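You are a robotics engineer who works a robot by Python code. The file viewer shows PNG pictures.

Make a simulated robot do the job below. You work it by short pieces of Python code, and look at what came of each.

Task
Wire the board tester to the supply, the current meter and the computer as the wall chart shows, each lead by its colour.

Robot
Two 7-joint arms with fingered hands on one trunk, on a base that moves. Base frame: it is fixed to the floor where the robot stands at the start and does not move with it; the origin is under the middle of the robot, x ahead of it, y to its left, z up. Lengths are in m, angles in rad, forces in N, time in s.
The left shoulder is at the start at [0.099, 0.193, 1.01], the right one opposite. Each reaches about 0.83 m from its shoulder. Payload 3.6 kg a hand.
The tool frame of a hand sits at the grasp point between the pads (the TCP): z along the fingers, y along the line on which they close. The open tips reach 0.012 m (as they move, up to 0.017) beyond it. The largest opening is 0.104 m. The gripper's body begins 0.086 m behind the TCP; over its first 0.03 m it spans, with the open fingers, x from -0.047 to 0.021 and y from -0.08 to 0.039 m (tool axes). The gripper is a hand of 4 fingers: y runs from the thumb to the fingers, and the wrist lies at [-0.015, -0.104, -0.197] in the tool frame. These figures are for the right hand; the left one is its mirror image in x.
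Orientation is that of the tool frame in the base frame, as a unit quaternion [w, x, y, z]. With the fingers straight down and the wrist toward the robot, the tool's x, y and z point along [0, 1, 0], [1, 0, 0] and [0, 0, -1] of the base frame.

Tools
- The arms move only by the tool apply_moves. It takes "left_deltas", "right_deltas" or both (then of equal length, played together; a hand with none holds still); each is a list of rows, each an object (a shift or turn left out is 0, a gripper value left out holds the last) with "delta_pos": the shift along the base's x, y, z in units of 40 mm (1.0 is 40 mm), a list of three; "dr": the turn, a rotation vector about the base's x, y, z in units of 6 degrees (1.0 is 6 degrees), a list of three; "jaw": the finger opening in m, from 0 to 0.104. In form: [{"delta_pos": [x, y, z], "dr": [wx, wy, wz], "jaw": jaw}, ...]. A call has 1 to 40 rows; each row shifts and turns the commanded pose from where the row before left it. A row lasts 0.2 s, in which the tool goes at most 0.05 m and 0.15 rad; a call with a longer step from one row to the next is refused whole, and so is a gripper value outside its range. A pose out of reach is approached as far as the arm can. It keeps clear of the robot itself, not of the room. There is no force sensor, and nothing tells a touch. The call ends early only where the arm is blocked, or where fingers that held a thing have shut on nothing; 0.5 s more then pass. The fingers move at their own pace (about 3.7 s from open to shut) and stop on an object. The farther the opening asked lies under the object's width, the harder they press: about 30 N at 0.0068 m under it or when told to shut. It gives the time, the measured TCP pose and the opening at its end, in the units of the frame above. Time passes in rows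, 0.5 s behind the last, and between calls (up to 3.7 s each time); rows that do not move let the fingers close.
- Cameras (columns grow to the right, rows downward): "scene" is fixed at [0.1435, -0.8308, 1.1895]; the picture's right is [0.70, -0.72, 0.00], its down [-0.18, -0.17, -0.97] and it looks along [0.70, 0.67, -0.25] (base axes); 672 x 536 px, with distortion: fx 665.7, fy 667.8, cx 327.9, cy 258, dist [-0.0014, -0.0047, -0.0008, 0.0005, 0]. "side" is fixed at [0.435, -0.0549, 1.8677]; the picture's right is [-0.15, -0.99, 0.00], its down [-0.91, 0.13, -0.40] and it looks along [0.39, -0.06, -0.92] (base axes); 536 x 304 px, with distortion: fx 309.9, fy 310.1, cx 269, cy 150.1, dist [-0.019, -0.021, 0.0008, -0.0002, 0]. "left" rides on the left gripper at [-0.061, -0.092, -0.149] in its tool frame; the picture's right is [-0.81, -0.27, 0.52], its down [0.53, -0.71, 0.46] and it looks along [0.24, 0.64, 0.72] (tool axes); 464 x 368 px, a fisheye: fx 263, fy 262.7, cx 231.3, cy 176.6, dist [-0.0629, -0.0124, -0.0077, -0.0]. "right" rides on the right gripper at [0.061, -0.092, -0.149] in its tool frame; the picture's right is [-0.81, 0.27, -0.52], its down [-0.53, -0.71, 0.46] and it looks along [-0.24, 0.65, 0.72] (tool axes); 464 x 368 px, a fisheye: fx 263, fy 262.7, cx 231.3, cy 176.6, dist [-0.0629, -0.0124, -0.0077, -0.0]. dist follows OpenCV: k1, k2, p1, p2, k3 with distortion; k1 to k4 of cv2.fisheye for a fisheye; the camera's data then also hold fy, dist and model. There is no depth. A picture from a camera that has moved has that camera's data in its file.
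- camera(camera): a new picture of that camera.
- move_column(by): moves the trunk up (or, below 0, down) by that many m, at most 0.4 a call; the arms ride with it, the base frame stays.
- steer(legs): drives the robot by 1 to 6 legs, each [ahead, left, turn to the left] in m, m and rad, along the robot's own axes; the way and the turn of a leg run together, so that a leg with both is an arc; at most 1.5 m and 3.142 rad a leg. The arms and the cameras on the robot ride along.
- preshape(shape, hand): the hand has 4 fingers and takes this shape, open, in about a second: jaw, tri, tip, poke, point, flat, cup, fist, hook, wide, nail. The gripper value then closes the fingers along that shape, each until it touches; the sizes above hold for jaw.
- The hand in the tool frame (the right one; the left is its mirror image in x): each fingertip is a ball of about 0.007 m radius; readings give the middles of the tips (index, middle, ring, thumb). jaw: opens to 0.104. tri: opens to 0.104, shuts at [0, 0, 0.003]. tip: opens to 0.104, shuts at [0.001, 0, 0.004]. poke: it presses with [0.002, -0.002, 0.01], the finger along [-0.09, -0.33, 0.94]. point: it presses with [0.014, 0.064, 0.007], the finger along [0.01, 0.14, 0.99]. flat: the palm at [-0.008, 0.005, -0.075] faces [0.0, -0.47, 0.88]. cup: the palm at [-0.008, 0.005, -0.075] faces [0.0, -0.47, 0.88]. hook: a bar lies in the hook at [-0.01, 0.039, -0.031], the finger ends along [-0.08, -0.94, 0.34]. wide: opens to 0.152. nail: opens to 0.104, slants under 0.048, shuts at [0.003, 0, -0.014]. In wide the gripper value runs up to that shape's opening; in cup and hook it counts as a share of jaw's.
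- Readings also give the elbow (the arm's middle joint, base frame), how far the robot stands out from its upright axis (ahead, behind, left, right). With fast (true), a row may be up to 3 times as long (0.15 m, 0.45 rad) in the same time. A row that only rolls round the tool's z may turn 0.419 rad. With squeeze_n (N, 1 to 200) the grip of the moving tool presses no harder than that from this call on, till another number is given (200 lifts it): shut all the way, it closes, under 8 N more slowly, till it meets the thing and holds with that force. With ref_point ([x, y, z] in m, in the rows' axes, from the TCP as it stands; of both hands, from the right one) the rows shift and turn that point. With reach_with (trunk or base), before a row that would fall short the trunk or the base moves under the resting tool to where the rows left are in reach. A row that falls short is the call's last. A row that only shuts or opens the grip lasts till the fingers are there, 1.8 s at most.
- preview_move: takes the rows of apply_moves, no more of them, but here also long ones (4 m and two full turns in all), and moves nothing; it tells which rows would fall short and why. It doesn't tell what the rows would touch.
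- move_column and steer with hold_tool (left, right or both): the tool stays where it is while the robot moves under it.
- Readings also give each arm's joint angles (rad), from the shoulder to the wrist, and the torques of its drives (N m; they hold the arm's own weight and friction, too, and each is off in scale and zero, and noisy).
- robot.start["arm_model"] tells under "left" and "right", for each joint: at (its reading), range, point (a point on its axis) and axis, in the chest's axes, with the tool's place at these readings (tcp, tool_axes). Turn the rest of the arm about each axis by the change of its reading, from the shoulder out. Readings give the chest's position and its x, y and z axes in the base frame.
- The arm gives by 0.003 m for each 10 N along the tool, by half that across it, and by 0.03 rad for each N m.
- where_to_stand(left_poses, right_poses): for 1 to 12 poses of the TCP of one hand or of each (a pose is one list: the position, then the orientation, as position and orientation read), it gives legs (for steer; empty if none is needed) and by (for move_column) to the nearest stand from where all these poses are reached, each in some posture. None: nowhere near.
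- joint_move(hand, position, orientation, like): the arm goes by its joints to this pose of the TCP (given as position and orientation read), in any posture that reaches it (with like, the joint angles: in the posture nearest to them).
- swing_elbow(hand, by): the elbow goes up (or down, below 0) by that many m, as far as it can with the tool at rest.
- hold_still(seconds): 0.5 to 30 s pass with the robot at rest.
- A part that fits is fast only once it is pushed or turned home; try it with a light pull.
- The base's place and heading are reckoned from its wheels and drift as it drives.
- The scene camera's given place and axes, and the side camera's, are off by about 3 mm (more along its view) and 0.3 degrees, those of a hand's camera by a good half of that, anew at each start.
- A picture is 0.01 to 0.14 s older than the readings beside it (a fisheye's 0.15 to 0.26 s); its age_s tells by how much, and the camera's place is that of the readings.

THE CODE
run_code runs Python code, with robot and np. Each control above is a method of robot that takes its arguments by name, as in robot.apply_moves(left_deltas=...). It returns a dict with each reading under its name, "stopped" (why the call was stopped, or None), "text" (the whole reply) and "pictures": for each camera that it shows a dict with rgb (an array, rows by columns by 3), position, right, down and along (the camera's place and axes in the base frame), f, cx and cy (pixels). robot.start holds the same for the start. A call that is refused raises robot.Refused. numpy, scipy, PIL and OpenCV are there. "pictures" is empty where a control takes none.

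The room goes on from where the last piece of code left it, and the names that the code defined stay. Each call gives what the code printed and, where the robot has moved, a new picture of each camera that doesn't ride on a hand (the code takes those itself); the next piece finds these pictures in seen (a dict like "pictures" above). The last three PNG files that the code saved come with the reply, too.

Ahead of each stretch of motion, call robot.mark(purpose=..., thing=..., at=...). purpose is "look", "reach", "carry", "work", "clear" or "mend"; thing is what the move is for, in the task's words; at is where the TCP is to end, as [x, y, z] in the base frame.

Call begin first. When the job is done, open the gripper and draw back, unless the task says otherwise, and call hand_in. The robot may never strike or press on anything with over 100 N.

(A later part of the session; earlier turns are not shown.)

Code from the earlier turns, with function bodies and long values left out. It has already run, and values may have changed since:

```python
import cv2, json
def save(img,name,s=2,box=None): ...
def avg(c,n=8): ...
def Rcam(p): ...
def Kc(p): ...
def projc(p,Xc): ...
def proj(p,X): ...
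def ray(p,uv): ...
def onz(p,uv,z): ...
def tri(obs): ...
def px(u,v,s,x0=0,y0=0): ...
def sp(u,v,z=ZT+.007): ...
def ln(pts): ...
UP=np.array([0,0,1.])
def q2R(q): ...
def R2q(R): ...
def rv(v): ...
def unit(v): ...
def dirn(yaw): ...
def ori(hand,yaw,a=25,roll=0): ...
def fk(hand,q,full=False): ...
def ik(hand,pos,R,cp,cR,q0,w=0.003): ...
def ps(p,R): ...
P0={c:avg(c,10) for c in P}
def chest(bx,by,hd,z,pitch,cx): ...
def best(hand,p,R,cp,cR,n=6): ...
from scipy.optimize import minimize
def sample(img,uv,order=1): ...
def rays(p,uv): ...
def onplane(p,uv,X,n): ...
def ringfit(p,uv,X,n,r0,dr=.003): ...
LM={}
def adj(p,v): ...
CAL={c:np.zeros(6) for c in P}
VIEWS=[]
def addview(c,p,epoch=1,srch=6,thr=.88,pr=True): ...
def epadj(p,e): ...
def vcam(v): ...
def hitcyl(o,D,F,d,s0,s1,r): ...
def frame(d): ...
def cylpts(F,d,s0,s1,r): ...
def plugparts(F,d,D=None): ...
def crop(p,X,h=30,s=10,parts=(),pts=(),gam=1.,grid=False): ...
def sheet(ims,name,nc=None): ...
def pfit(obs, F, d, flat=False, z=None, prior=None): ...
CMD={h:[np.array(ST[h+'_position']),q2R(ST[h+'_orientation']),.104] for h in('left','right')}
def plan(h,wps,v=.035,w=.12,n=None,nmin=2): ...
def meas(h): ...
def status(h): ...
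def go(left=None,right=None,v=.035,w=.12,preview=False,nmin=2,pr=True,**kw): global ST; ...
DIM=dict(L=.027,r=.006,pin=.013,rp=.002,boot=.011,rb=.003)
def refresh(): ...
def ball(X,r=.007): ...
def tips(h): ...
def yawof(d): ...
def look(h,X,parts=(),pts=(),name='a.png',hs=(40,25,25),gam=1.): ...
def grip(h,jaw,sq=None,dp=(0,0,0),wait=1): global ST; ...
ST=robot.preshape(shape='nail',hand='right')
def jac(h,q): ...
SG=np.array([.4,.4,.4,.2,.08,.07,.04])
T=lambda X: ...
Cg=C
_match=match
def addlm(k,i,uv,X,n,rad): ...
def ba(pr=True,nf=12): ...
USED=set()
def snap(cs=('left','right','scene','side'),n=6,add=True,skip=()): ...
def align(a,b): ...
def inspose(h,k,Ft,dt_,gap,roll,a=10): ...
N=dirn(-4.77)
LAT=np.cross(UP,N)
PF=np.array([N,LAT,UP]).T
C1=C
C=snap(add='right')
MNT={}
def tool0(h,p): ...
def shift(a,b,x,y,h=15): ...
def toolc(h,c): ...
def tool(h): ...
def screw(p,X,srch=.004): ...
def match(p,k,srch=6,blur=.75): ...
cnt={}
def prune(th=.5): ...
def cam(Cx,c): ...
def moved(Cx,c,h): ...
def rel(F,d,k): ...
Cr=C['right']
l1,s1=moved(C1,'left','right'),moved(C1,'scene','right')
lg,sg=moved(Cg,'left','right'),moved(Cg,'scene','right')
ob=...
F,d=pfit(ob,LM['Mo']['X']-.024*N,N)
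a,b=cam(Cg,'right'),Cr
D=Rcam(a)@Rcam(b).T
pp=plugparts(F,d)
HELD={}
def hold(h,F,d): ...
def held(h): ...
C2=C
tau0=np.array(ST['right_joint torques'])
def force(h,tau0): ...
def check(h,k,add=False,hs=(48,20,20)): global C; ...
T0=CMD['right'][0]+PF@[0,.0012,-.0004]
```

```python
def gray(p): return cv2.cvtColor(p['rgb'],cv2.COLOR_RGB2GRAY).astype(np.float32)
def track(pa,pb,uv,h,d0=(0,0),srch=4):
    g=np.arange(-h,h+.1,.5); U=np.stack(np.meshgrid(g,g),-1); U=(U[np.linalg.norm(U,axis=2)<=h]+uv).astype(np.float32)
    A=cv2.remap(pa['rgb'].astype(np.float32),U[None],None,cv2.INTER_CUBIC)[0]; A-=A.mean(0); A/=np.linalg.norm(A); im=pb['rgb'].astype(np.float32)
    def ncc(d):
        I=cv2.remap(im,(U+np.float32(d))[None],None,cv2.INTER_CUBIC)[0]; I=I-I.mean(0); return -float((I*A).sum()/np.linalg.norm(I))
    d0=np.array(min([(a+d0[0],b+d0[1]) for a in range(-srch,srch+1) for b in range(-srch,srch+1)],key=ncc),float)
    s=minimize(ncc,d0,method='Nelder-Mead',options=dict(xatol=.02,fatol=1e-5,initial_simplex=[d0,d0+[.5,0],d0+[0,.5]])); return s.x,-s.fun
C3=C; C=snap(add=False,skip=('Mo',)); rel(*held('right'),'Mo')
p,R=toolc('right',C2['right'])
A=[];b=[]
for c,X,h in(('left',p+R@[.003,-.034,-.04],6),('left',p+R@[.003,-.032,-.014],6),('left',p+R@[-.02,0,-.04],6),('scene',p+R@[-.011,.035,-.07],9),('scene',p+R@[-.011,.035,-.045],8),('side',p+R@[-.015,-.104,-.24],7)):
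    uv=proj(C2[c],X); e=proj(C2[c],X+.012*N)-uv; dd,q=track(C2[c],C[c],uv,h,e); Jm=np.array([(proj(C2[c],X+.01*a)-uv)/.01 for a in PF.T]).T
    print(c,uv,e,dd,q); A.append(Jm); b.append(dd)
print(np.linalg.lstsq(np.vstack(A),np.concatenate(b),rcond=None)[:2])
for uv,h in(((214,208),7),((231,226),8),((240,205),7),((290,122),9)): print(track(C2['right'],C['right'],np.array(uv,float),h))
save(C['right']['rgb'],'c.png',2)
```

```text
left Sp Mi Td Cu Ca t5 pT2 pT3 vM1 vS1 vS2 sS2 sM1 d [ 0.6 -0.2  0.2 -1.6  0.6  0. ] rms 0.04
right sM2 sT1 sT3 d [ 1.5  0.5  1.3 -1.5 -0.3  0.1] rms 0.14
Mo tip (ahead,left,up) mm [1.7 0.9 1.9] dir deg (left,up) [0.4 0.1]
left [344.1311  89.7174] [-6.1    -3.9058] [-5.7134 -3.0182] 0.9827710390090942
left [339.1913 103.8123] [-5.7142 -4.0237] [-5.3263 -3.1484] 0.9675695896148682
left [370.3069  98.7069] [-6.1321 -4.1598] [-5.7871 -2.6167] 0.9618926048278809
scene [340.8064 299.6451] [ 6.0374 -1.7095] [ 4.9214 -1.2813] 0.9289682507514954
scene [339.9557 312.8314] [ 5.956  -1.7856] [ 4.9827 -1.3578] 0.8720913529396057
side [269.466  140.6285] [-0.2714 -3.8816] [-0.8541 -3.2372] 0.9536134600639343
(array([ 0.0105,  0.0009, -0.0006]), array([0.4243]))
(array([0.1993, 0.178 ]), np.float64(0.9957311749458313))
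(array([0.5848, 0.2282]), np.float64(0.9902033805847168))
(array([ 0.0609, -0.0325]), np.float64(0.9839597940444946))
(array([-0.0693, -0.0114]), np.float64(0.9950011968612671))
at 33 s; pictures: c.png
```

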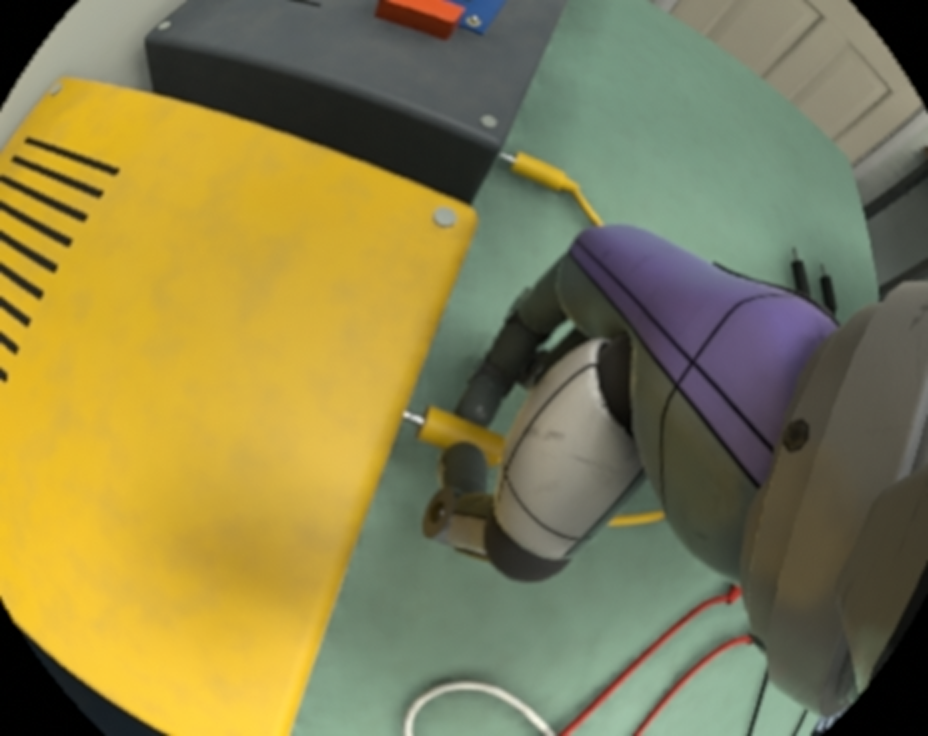

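```python
def moveof(Ca,Cb,h,guess):
    p,R=toolc(h,Ca[h]); A=[];b=[]; sx=np.array([1 if h=='right' else -1,1,1]); o='left' if h=='right' else 'right'; qs=[]
    thumb=[([.003,-.034,-.04],.008),([.003,-.032,-.014],.008),([0,-.03,-.065],.011)]; back=[([-.011,.035,-.07],.013),([-.011,.035,-.045],.012),([.003,.045,-.035],.009)]
    for c in(o,'scene'):
        ca=Ca[c]
        for X,r in (thumb if (ca['position']-p)@R[:,1]<0 else back):
            X=p+R@(sx*X); uv=proj(ca,X); e=proj(ca,X+guess)-uv
            if not(10<uv[0]<ca['rgb'].shape[1]-10 and 10<uv[1]<ca['rgb'].shape[0]-10): continue
            dd,q=track(ca,Cb[c],uv,max(4,r*ca['f']/np.linalg.norm(X-ca['position'])),e); qs.append(round(q,2))
            if q>.85: A.append(np.array([(proj(ca,X+.005*a)-uv)/.005 for a in PF.T]).T); b.append(dd)
    x,res=np.linalg.lstsq(np.vstack(A),np.concatenate(b),rcond=None)[:2]; print('hand moved mm',np.round(x*1e3,1),res,qs)
def slip(Ca,Cb,h):
    f=(lambda u:u) if h=='right' else (lambda u:(462.6-u[0],u[1]))
    print('plug, thumb, index px',[np.round(track(Ca[h],Cb[h],np.array(f(uv),float),k)[0],1) for uv,k in(((214,208),7),((231,226),8),((240,205),7))])
go(right=[(T0+.0166*N,)],v=.002)
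check('right','Mo'); moveof(C3,C,'right',.002*N); slip(C2,C,'right')
```

```text
right t 34.3 pos [ 0.8661 -0.1484  0.8317] err mm [-1.7 -1.3  0.5] deg [-0.1 -0.   0.2] w 0.0054 
  q [1.773, -0.304, -1.511, 0.611, -2.149, 1.641, -0.485] tau [14.18, -2.18, 3.3, 1.06, -0.72, -0.13, 0.11] elbow [0.6128, -0.2917, 1.0939] 
  tips [[0.0041, 0.0079, -0.0141], [-0.0083, -0.002, -0.0585], [-0.0252, -0.0035, -0.0663], [0.0028, -0.0137, -0.0153]]
left Sp Mi Td Cu Ca t5 pT2 pT3 vM1 vS1 vS2 sS2 sM1 d [ 0.6 -0.1  0.1 -1.4  0.5  0.2] rms 0.07
right sM2 sT1 sT3 d [ 0.1  0.7  0.  -1.4 -2.  -3.4] rms 0.03
Mo tip (ahead,left,up) mm [5.3 1.9 1.5] dir deg (left,up) [0.6 0.3]
tool-cmd [-2.8  0.   0.3] force [-2.9 -0.5  0.3]
hand moved mm [3.  1.9 0.3] [0.9839] [np.float64(0.99), np.float64(0.98), np.float64(0.95), np.float64(0.97), np.float64(0.92), np.float64(0.91)]
plug, thumb, index px [array([ 2.2, -0.5]), array([ 0.7, -0.2]), array([ 0.2, -0.2])]
at 34 s; pictures: scene, side, a.png
```

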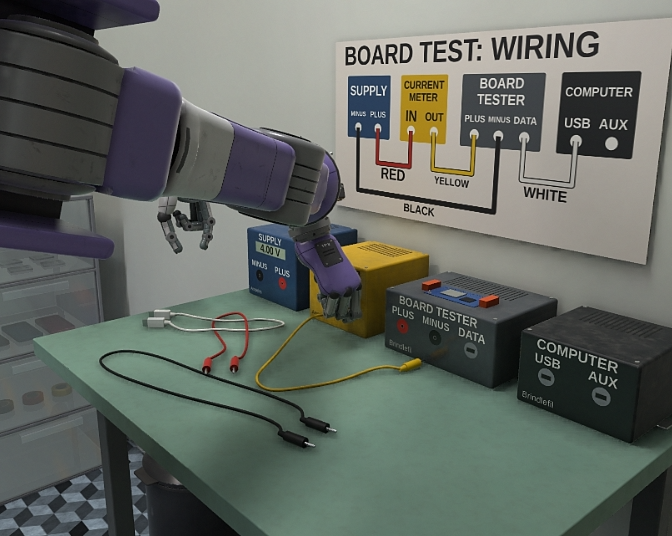

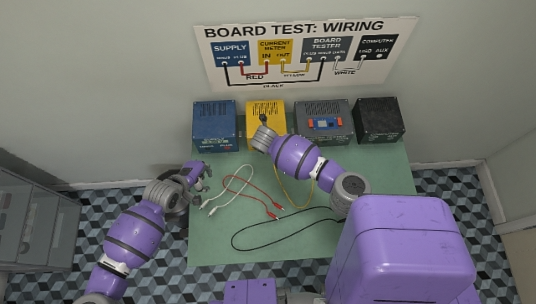

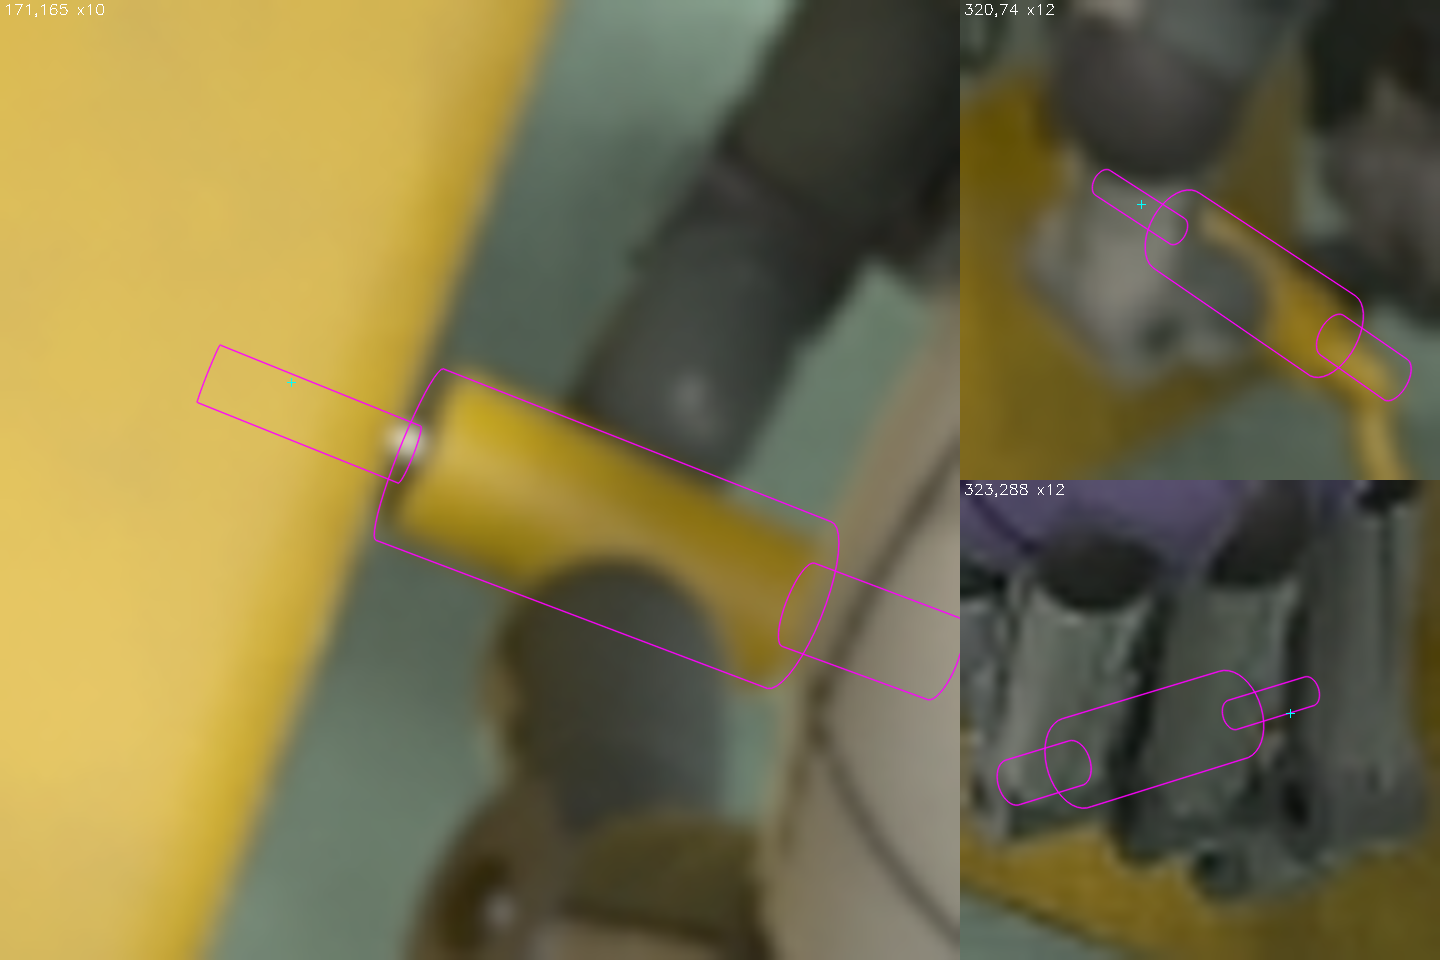

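```python
C4=C
T0=T0+PF@[0,-.0014,-.0006]
go(right=[(T0+.0206*N,)],v=.002,squeeze_n=16)
check('right','Mo'); moveof(C4,C,'right',.003*N); slip(C2,C,'right')
```

```text
right t 35.6 pos [ 0.8701 -0.1477  0.8324] err mm [-1.6  1.1  1.8] deg [ 0.  -0.   0.1] w 0.0051 
  q [1.777, -0.323, -1.511, 0.56, -2.149, 1.623, -0.513] tau [14.48, -1.77, 2.63, 0.47, -1.07, -0.34, 0.16] elbow [0.6123, -0.2874, 1.0966] 
  tips [[0.0041, 0.0079, -0.0141], [-0.0083, -0.002, -0.0585], [-0.0252, -0.0035, -0.0663], [0.0025, -0.0124, -0.0154]]
left Sp Mi Tm Td Cu Ca t5 pT2 pT3 pC1 vM1 vS1 vS2 sS2 sM1 d [ 0.9  0.4  0.7 -2.  -1.7  0.3] rms 0.09
right sM2 sT1 sT3 d [ 0.2  1.3  0.4 -0.7 -1.6 -2.4] rms 0.07
Mo tip (ahead,left,up) mm [9.1 0.8 0.9] dir deg (left,up) [0.6 0.2]
tool-cmd [-3.   0.3  0.3] force [-4.9 -0.1  1.1]
hand moved mm [ 3.3 -1.5 -0.5] [0.1545] [np.float64(1.0), np.float64(0.98), np.float64(0.97), np.float64(0.94), np.float64(0.86), np.float64(0.95)]
plug, thumb, index px [array([-10.9,  -6.6]), array([ 1.6, -0.7]), array([-0.2, -0.3])]
at 36 s; pictures: scene, side, a.png
```

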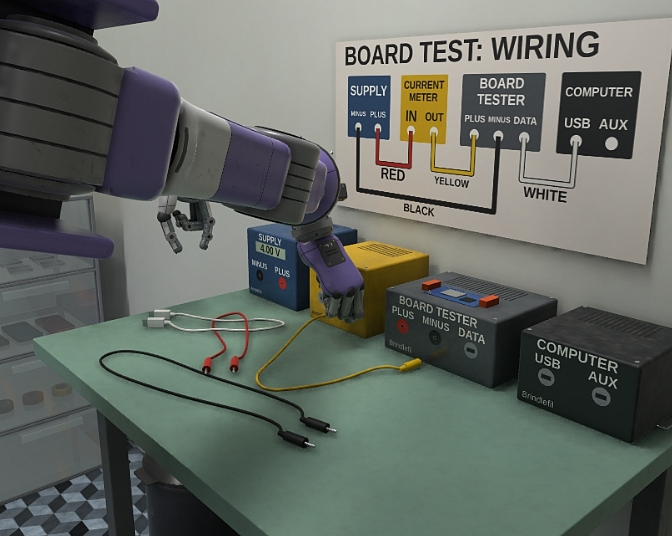

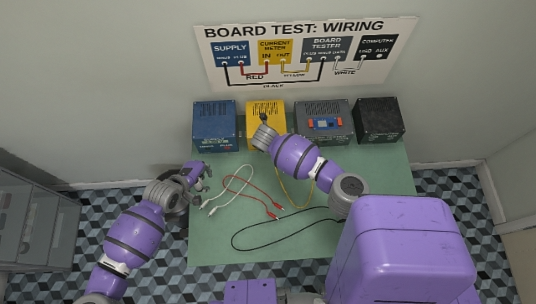

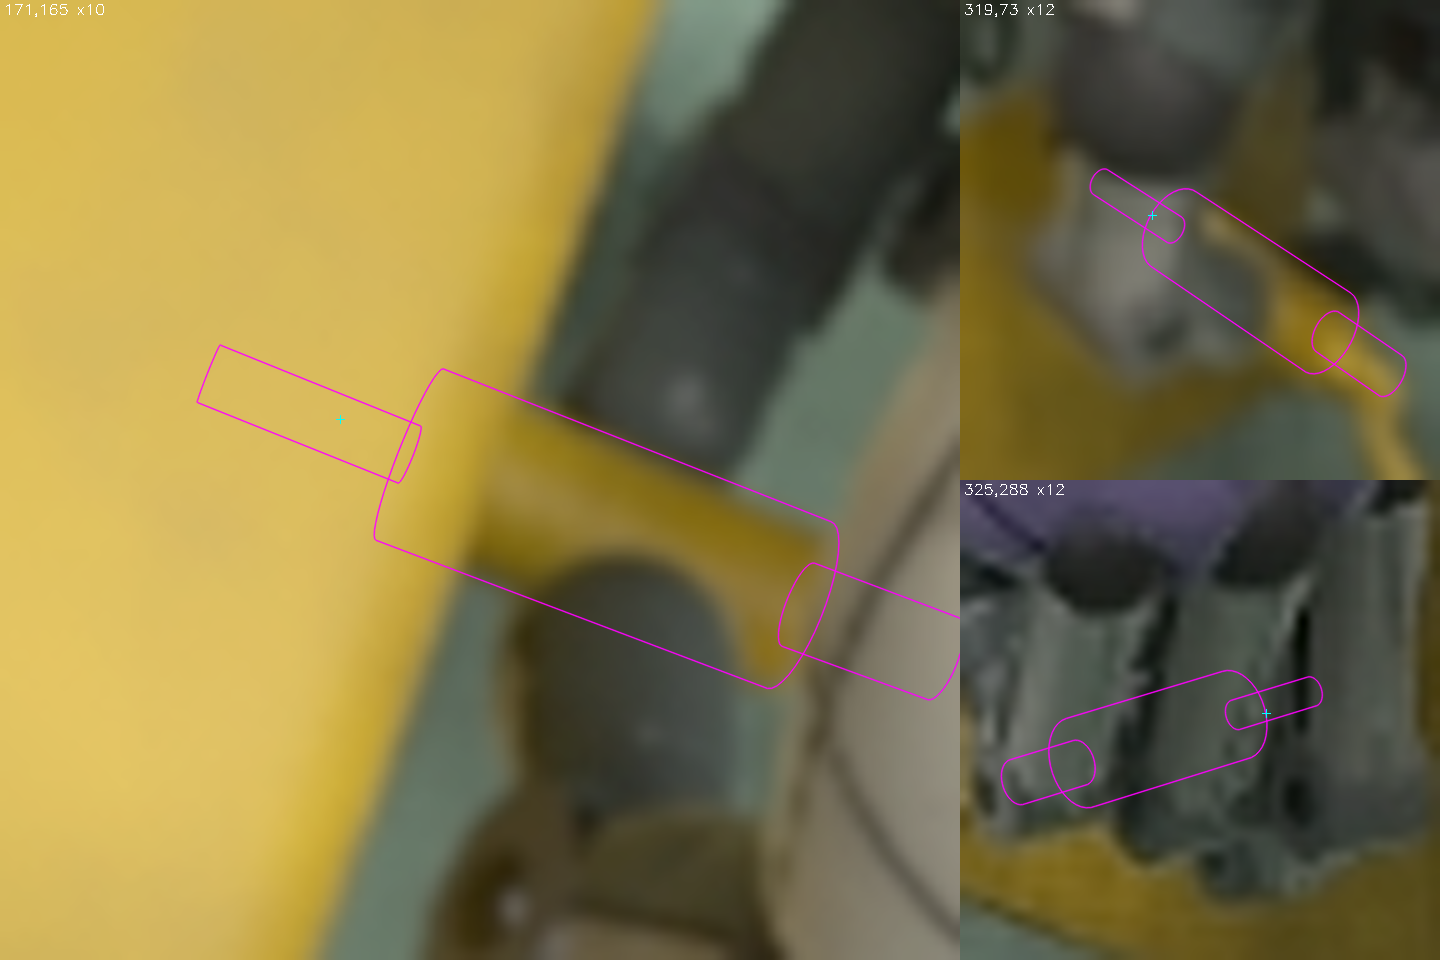

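```python
C5=C
T0=T0+PF@[0,-.0004,-.0003]
go(right=[(T0+.030*N,)],v=.003)
check('right','Mo'); moveof(C5,C,'right',.006*N); slip(C2,C,'right')
```

```text
right t 37.2 pos [ 0.8781 -0.1484  0.8317] err mm [-2.9  1.6  1.4] deg [-0.1  0.   0.1] w 0.0053 
  q [1.787, -0.398, -1.51, 0.387, -2.145, 1.574, -0.595] tau [15.85, 0.02, 1.2, 0.54, -1.72, -1.45, 0.41] elbow [0.6033, -0.2638, 1.0992] 
  tips [[0.0044, 0.0093, -0.0141], [-0.0083, -0.002, -0.0585], [-0.0252, -0.0035, -0.0663], [0.0008, -0.0123, -0.0165]]
left Sp Mi Tm Td Cu Ca t5 pT2 pT3 pC1 vM1 vS1 vS2 sS2 sM1 d [-0.1  0.2  0.5 -1.6 -1.2 -0.2] rms 0.07
right sM2 sT1 sT3 d [ 1.6  0.5  0.3 -1.  -1.2 -3.1] rms 0.13
Mo tip (ahead,left,up) mm [16.5  0.9  1.6] dir deg (left,up) [0.5 0.2]
tool-cmd [-5.   0.8  1.4] force [-11.   -1.    2.2]
hand moved mm [7.1 0.4 0.6] [0.381] [np.float64(0.99), np.float64(0.99), np.float64(0.9), np.float64(0.96), np.float64(0.93), np.float64(0.89)]
plug, thumb, index px [array([ 9.3, -0.7]), array([9.7, 0.4]), array([-0.2, -2.8])]
at 37 s; pictures: scene, side, a.png
```

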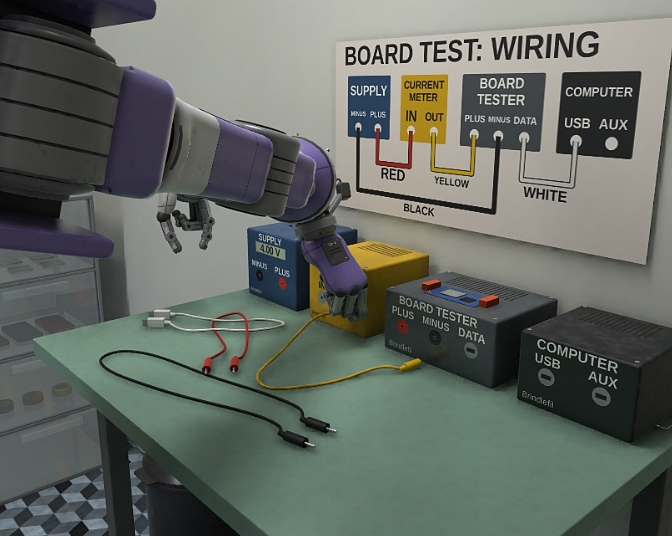

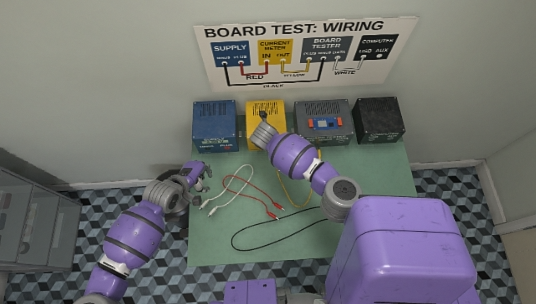

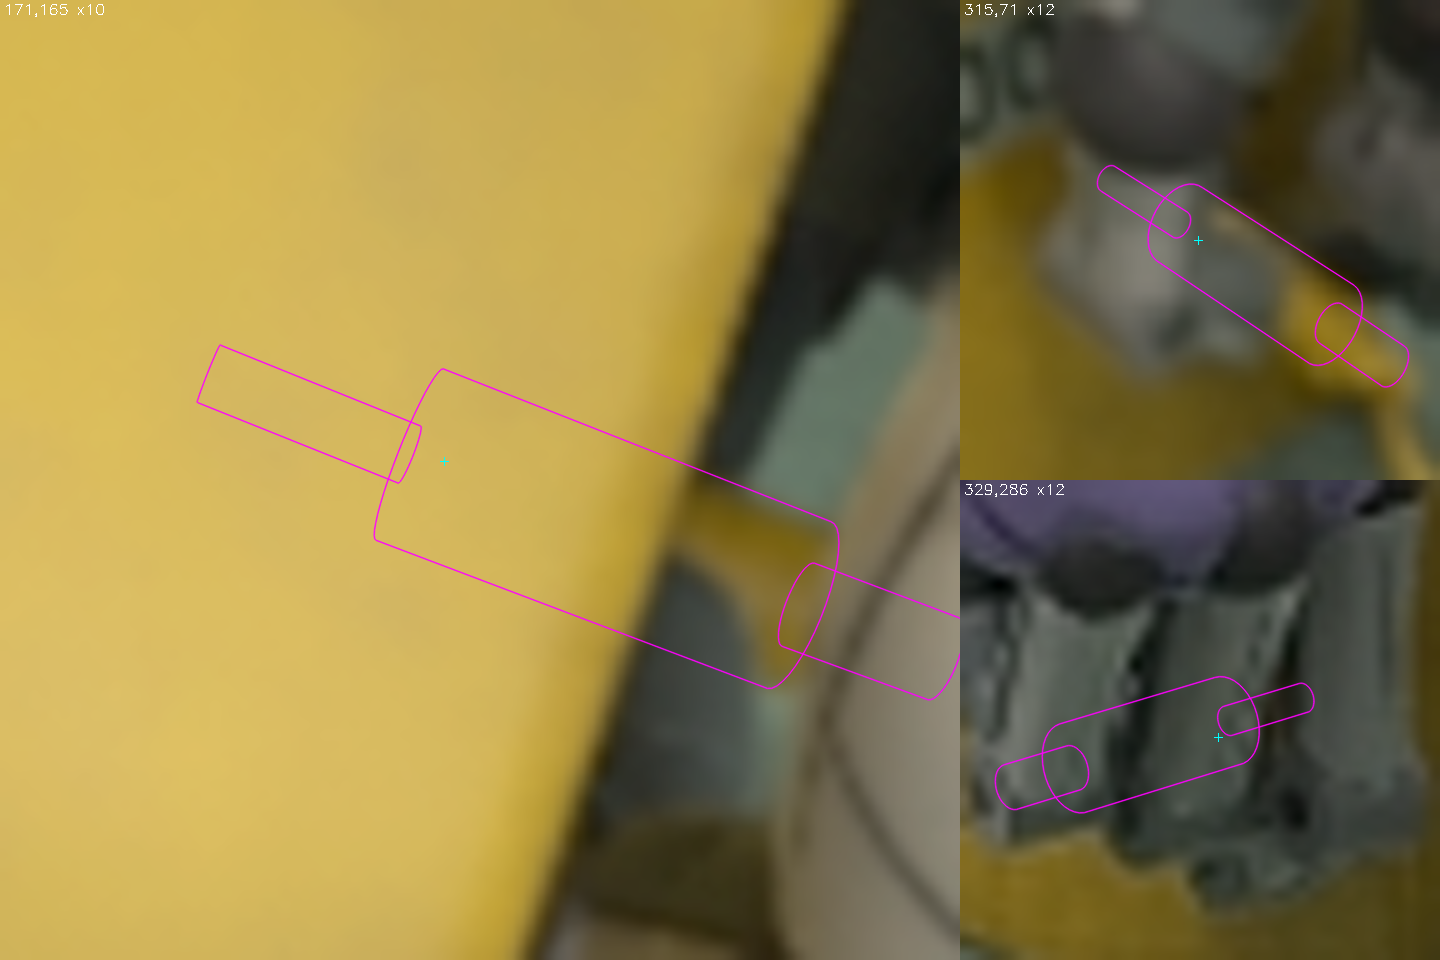

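```python
C6=C
go(right=[(T0+.0225*N,)],v=.004)
check('right','Mo'); moveof(C6,C,'right',-.002*N)
uv=proj(C['left'],LM['Mo']['X']-.034*N); print(track(C6['left'],C['left'],uv,5), proj(C['left'],LM['Mo']['X']-.035*N)-uv)
```

```text
right t 38.1 pos [ 0.875  -0.1496  0.8318] err mm [ 1.5 -0.2  1.5] deg [-0.1 -0.2  0. ] w 0.0052 
  q [1.78, -0.339, -1.513, 0.518, -2.149, 1.609, -0.534] tau [11.3, -2.89, 2.26, 0.95, 0.1, 0.85, -0.05] elbow [0.614, -0.2825, 1.0973] 
  tips [[0.004, 0.0088, -0.0137], [-0.0083, -0.002, -0.0585], [-0.0252, -0.0035, -0.0663], [0.0034, -0.0118, -0.0152]]
left Sp Mi Tm Td Cu Ca t5 pT2 pT3 pC1 vM1 vS1 vS2 sS2 sM1 d [ 0.6 -0.3 -0.1 -0.3 -0.7  0.6] rms 0.09
right sM2 sT1 sT3 d [ 0.2  0.   0.2 -0.4 -3.4 -3.3] rms 0.08
Mo tip (ahead,left,up) mm [15.1  0.4  1.5] dir deg (left,up) [0.7 0.6]
tool-cmd [1.3 0.2 1.1] force [2.3 1.2 2.6]
hand moved mm [-1.8 -0.5  0. ] [0.5016] [np.float64(1.0), np.float64(0.98), np.float64(0.98), np.float64(0.97), np.float64(0.95), np.float64(0.94)]
(array([ 0.2572, -0.0613]), np.float64(0.958118736743927)) [0.467  0.3247]
at 38 s; pictures: scene, side, a.png
```

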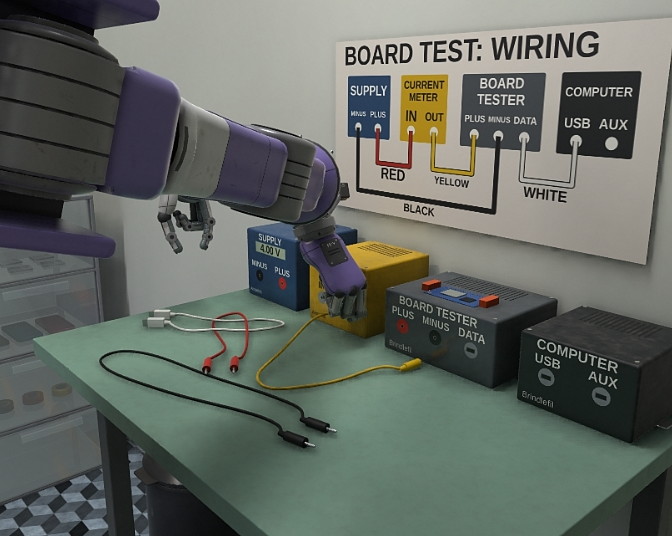

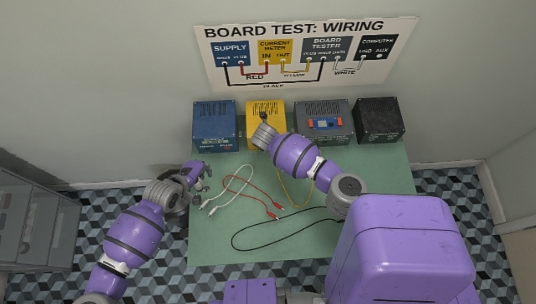

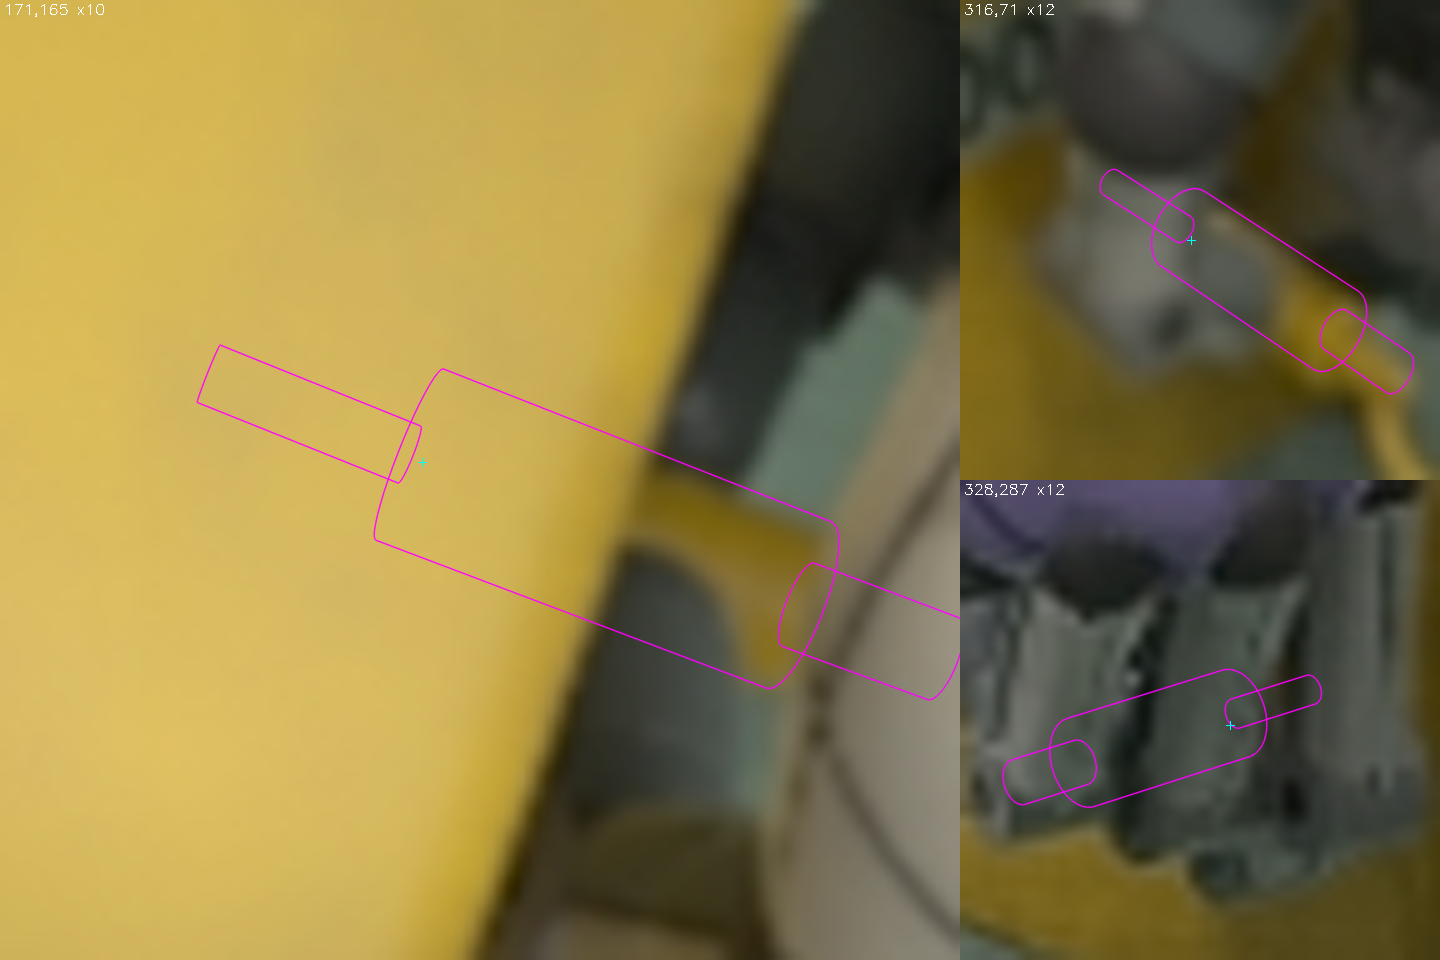

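```python
ZA=LM['Mo']['X'][2]-.045+.006
X=onz(C['scene'],np.array([411,364.]),ZA); print(X)
look('right',X,hs=(40,20,20))
```

```text
[ 0.8505 -0.3059  0.8052]
at 38 s; pictures: a.png
```

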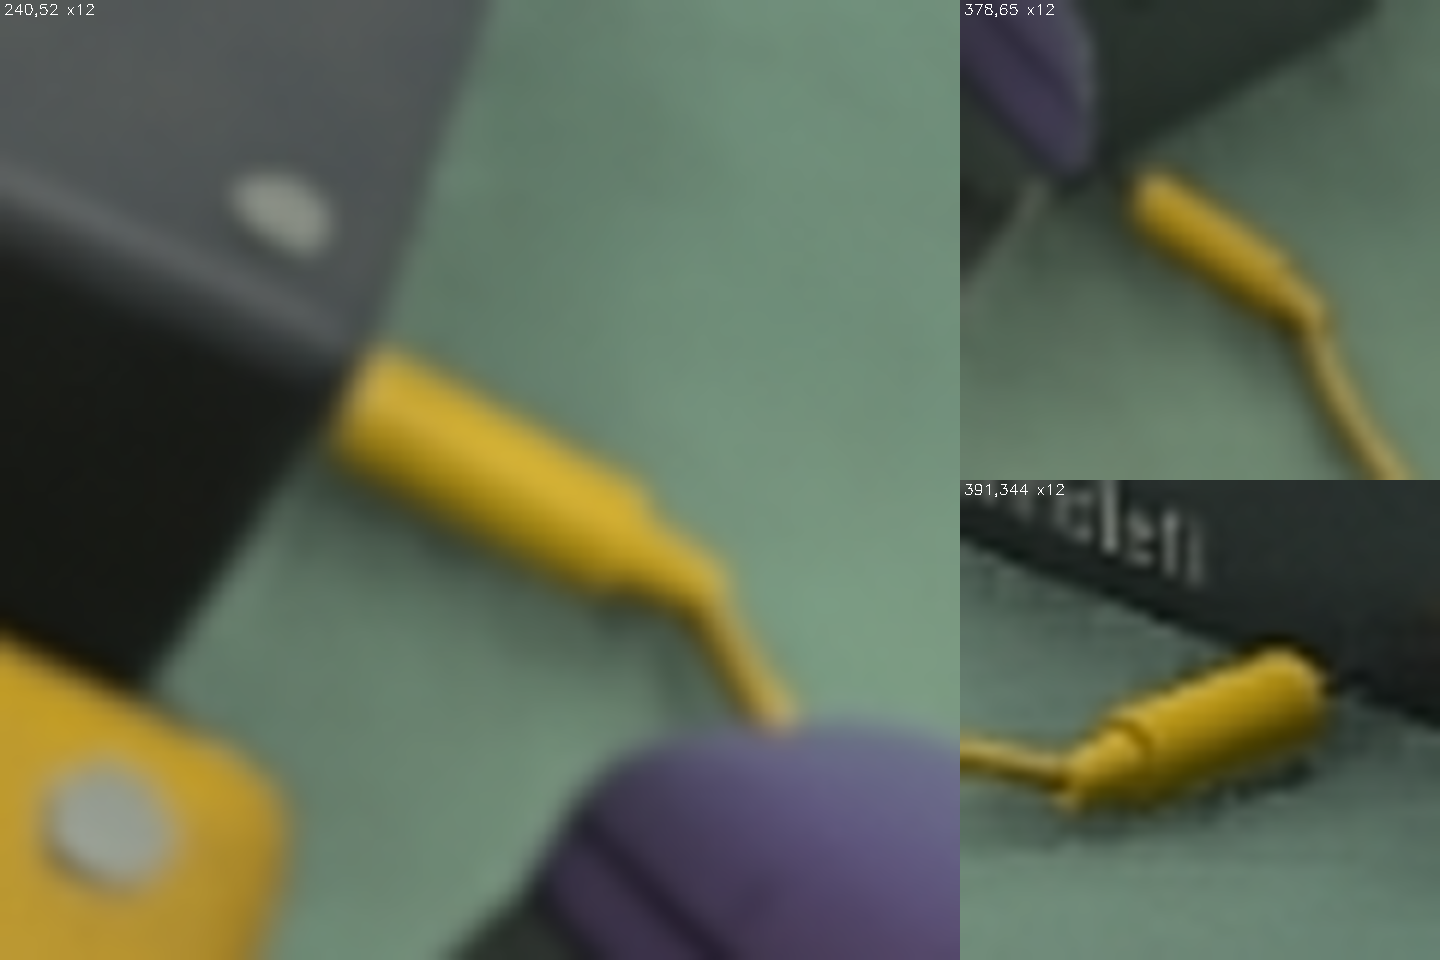

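```python
Cr,Cl,Cs=C['right'],C['left'],C['scene']
Fp,dp=pfit([(Cr,px(357,397,12,240,52),0),(Cr,px(620,547,12,240,52),-.028),(Cl,px(1148-960,193,12,378,65),0),(Cl,px(1315-960,316,12,378,65),-.039),(Cs,px(1125-960,757-480,12,391,344),-.028),(Cs,px(1292-960,695-480,12,391,344),0)],X,dirn(0),True)
B=np.array([.003,-.0007,-.0145])
def grasp(h,F,d,a=17,s=.0175,z=.806):
    R=ori(h,yawof(d),a); G=F-s*d; G[2]=z; return G-R@(B*[1 if h=='right' else -1,1,1]),R
Tg,Rg=grasp('right',Fp,dp)
robot.mark(purpose='clear',thing='yellow lead',at=(CMD['right'][0]+[-.01,0,.03]).tolist())
grip('right',.024,dp=.001*N,wait=0)
p,R,_=CMD['right']; USED.add('Mo')
robot.mark(purpose='reach',thing='yellow lead',at=Tg.tolist())
go(right=[(p-.028*R[:,2]-.005*N,),((p+Tg)/2+[-.015,0,.05],),(Tg+[-.003,0,.025],Rg)],v=.03)
C=snap(add='right'); print(tool('right')[0]-CMD['right'][0])
look('right',Fp-.014*dp,plugparts(Fp,dp),hs=(48,20,20),gam=.8)
sheet([crop(C[c],LM['Mo']['X']-.01*N,24,14,pp,gam=.8) for pp in((),plugparts(LM['Mo']['X'],N)) for c in('left','scene')],'b.png',2)
```

```text
F [ 0.8642 -0.3089  0.806 ] yaw -8.2 pitch 0.0 res [-0.3 -0.1  0.3 -0.1 -0.1  0.7  0.3  0.7  0.  -0.4  0.4 -0.3  0.   0.  -0.   0.  -0.1  0. ]
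None
right t 39.5 pos [ 0.8741 -0.15    0.8297] err mm [-0.4 -0.6 -0.6] deg [-0.1  0.   0.1] w 0.0253 
  q [1.778, -0.337, -1.513, 0.52, -2.147, 1.611, -0.532] tau [13.33, -3.08, 2.74, 1.14, -0.3, 0.25, 0.0] elbow [0.6127, -0.282, 1.0976] 
  tips [[0.0018, 0.0189, -0.0132], [-0.009, -0.0038, -0.0483], [-0.0255, -0.0066, -0.0554], [0.002, -0.02, -0.0141]]
right t 42.2 pos [ 0.8444 -0.306   0.8168] err mm [-0.8  1.2  0.5] deg [-0.2 -0.1 -0. ] w 0.0245 
  q [1.796, 0.096, -1.754, 1.18, -2.21, 1.812, -0.267] tau [12.87, -1.79, 5.52, 0.53, -0.45, 0.44, -0.01] elbow [0.624, -0.4142, 1.0864] 
  tips [[0.0018, 0.0189, -0.0132], [-0.0095, -0.0038, -0.0475], [-0.0247, -0.0074, -0.0553], [0.002, -0.02, -0.0141]]
left Sp Mi t5 pM1 pM2 vM1 vS1 vS2 sS2 sM1 sT1 d [ 0.2 -0.1  0.4 -0.8  0.1 -0. ] rms 0.05
right sT1 sT2 sC1 d [-0.4 -0.2 -1.8 -2.6  3.7  4.3] rms 0.15
[-0.0006  0.0016  0.0016]
at 42 s; pictures: scene, side, a.png, b.png
```

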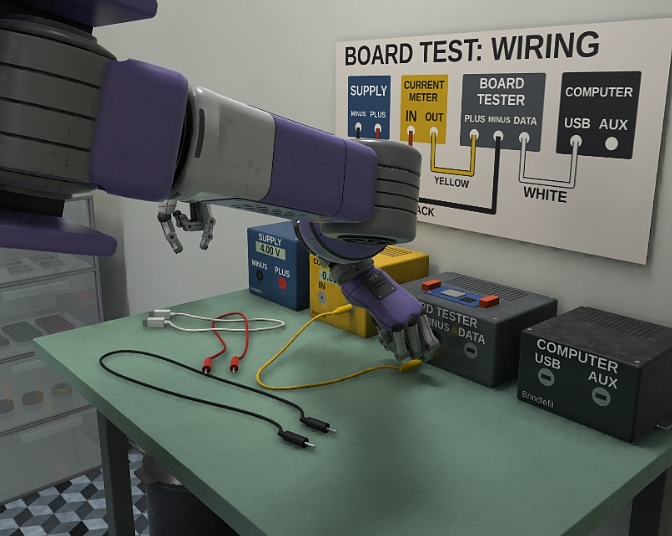

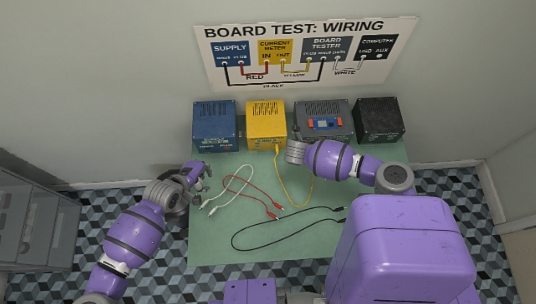

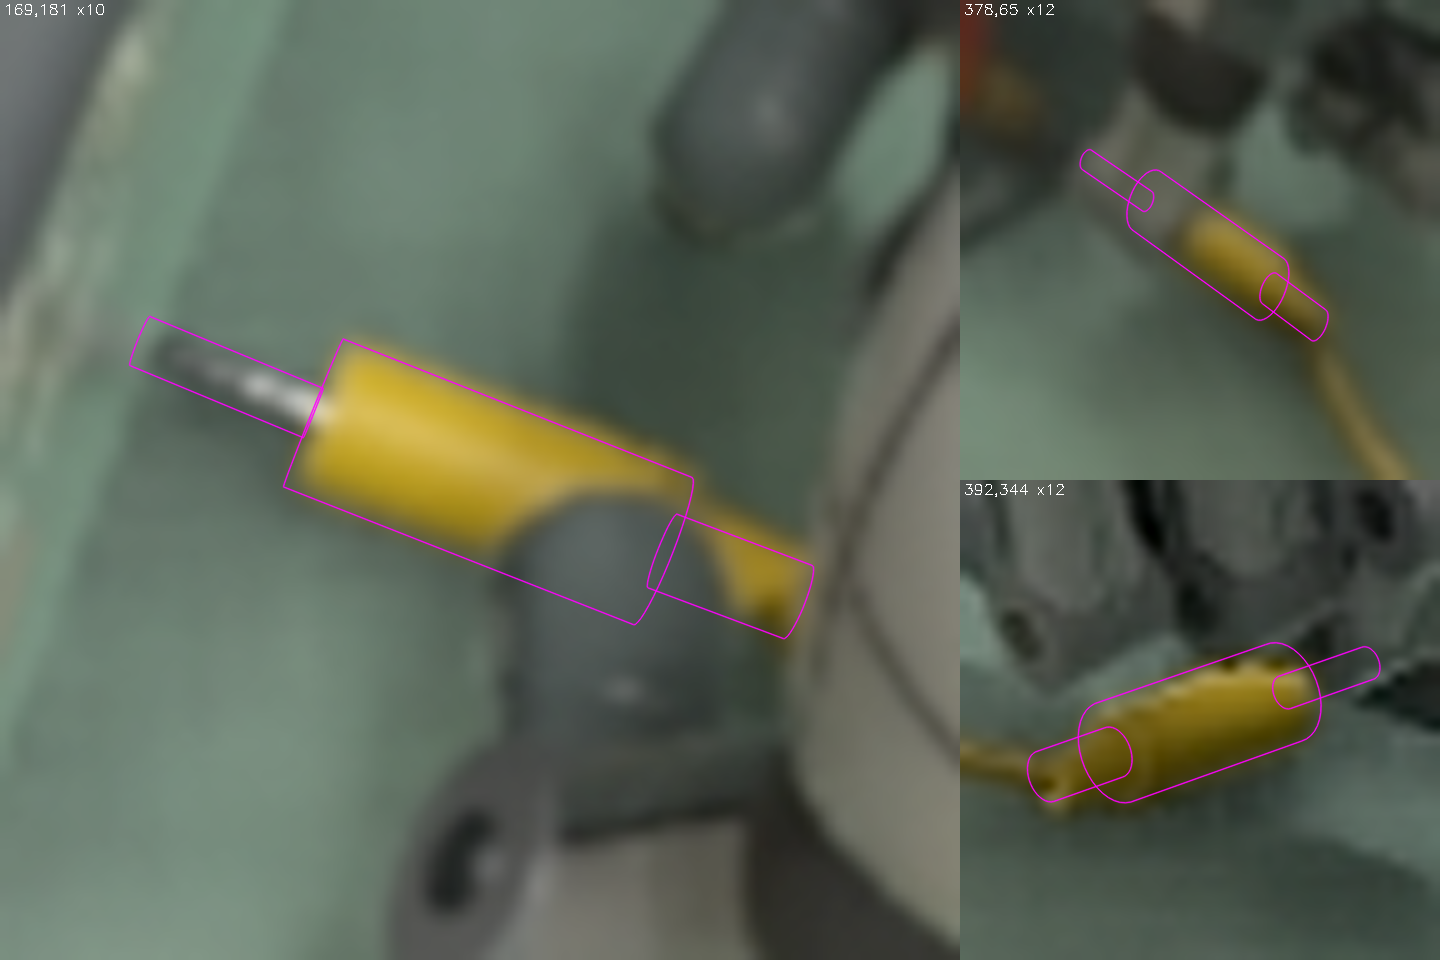

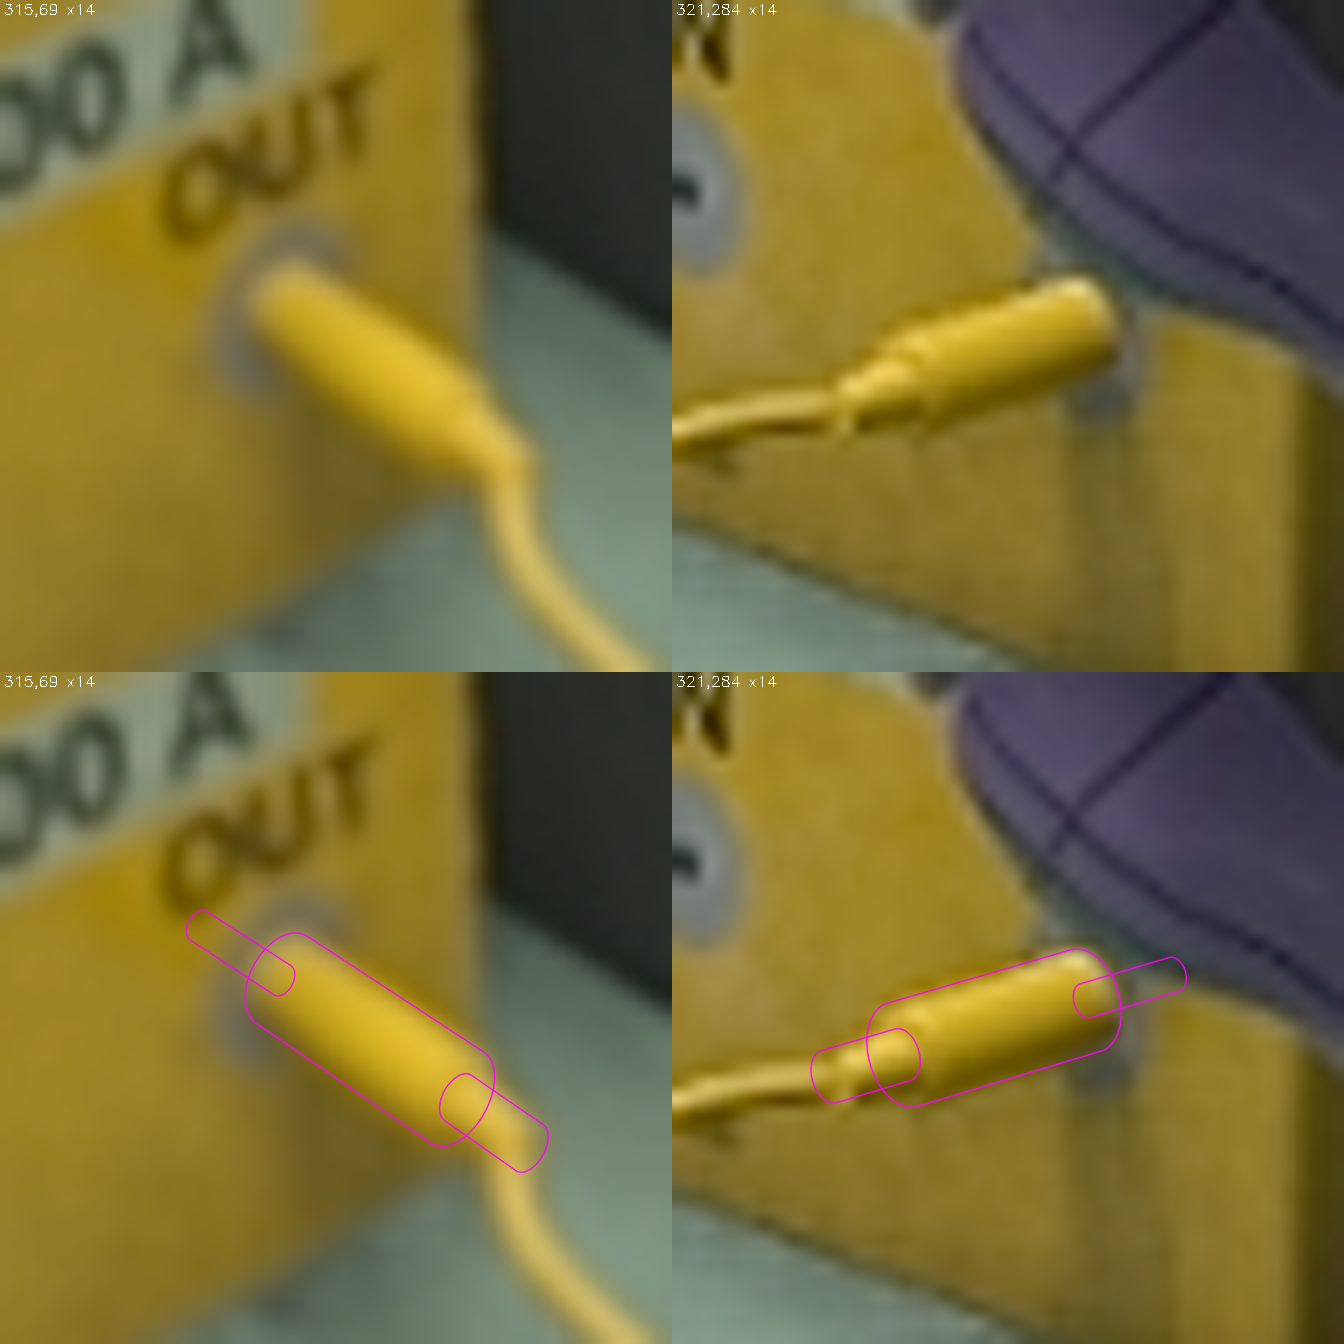

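```python
DIM=dict(L=.027,r=.0056,pin=.014,rp=.0018,boot=.010,rb=.003); ZA=.8048
Tg=Tg+[-.0003,-.0012,-.0003]
go(right=[(Tg+[0,0,.012],),(Tg,)],v=.012)
grip('right',0,5,wait=1)
Cg=C=snap(add=False); print(tool('right')[0]-CMD['right'][0])
look('right',Fp-.008*dp,hs=(40,20,20),gam=.8)
```

```text
right t 43.7 pos [ 0.8473 -0.3077  0.7931] err mm [-0.6  0.7  2.1] deg [ 0.  -0.2  0.1] w 0.0246 
  q [1.758, 0.073, -1.777, 1.108, -2.232, 1.754, -0.279] tau [11.62, -0.08, 4.27, 0.53, -0.05, 0.38, -0.1] elbow [0.6224, -0.4049, 1.075] 
  tips [[0.0018, 0.0189, -0.0132], [-0.0095, -0.0038, -0.0475], [-0.0247, -0.0074, -0.0553], [0.0025, -0.0197, -0.017]]
None
right t 45.6 pos [ 0.8474 -0.3084  0.7921] err mm [-0.5  0.   1.1] deg [-0.2 -0.2 -0. ] w 0.0071 
  q [1.756, 0.072, -1.777, 1.107, -2.232, 1.756, -0.279] tau [11.74, -1.57, 4.5, 0.48, -0.15, 0.29, -0.07] elbow [0.6224, -0.4049, 1.075] 
  tips [[0.0042, 0.0089, -0.0143], [-0.01, -0.0028, -0.0539], [-0.0255, -0.0067, -0.062], [0.0028, -0.0133, -0.0166]]
left Sp Mi t5 pM1 pM2 pT1 vM1 vS1 vS2 sS2 sM1 sT1 d [ 0.9 -0.3  0.8  0.1  0.4  0. ] rms 0.06
right vT2 sT1 sC1 d [-1.1  0.7 -1.1  0.8  3.3 -3.3] rms 0.22
[-0.0012  0.0006  0.0019]
at 46 s; pictures: scene, side, a.png
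```

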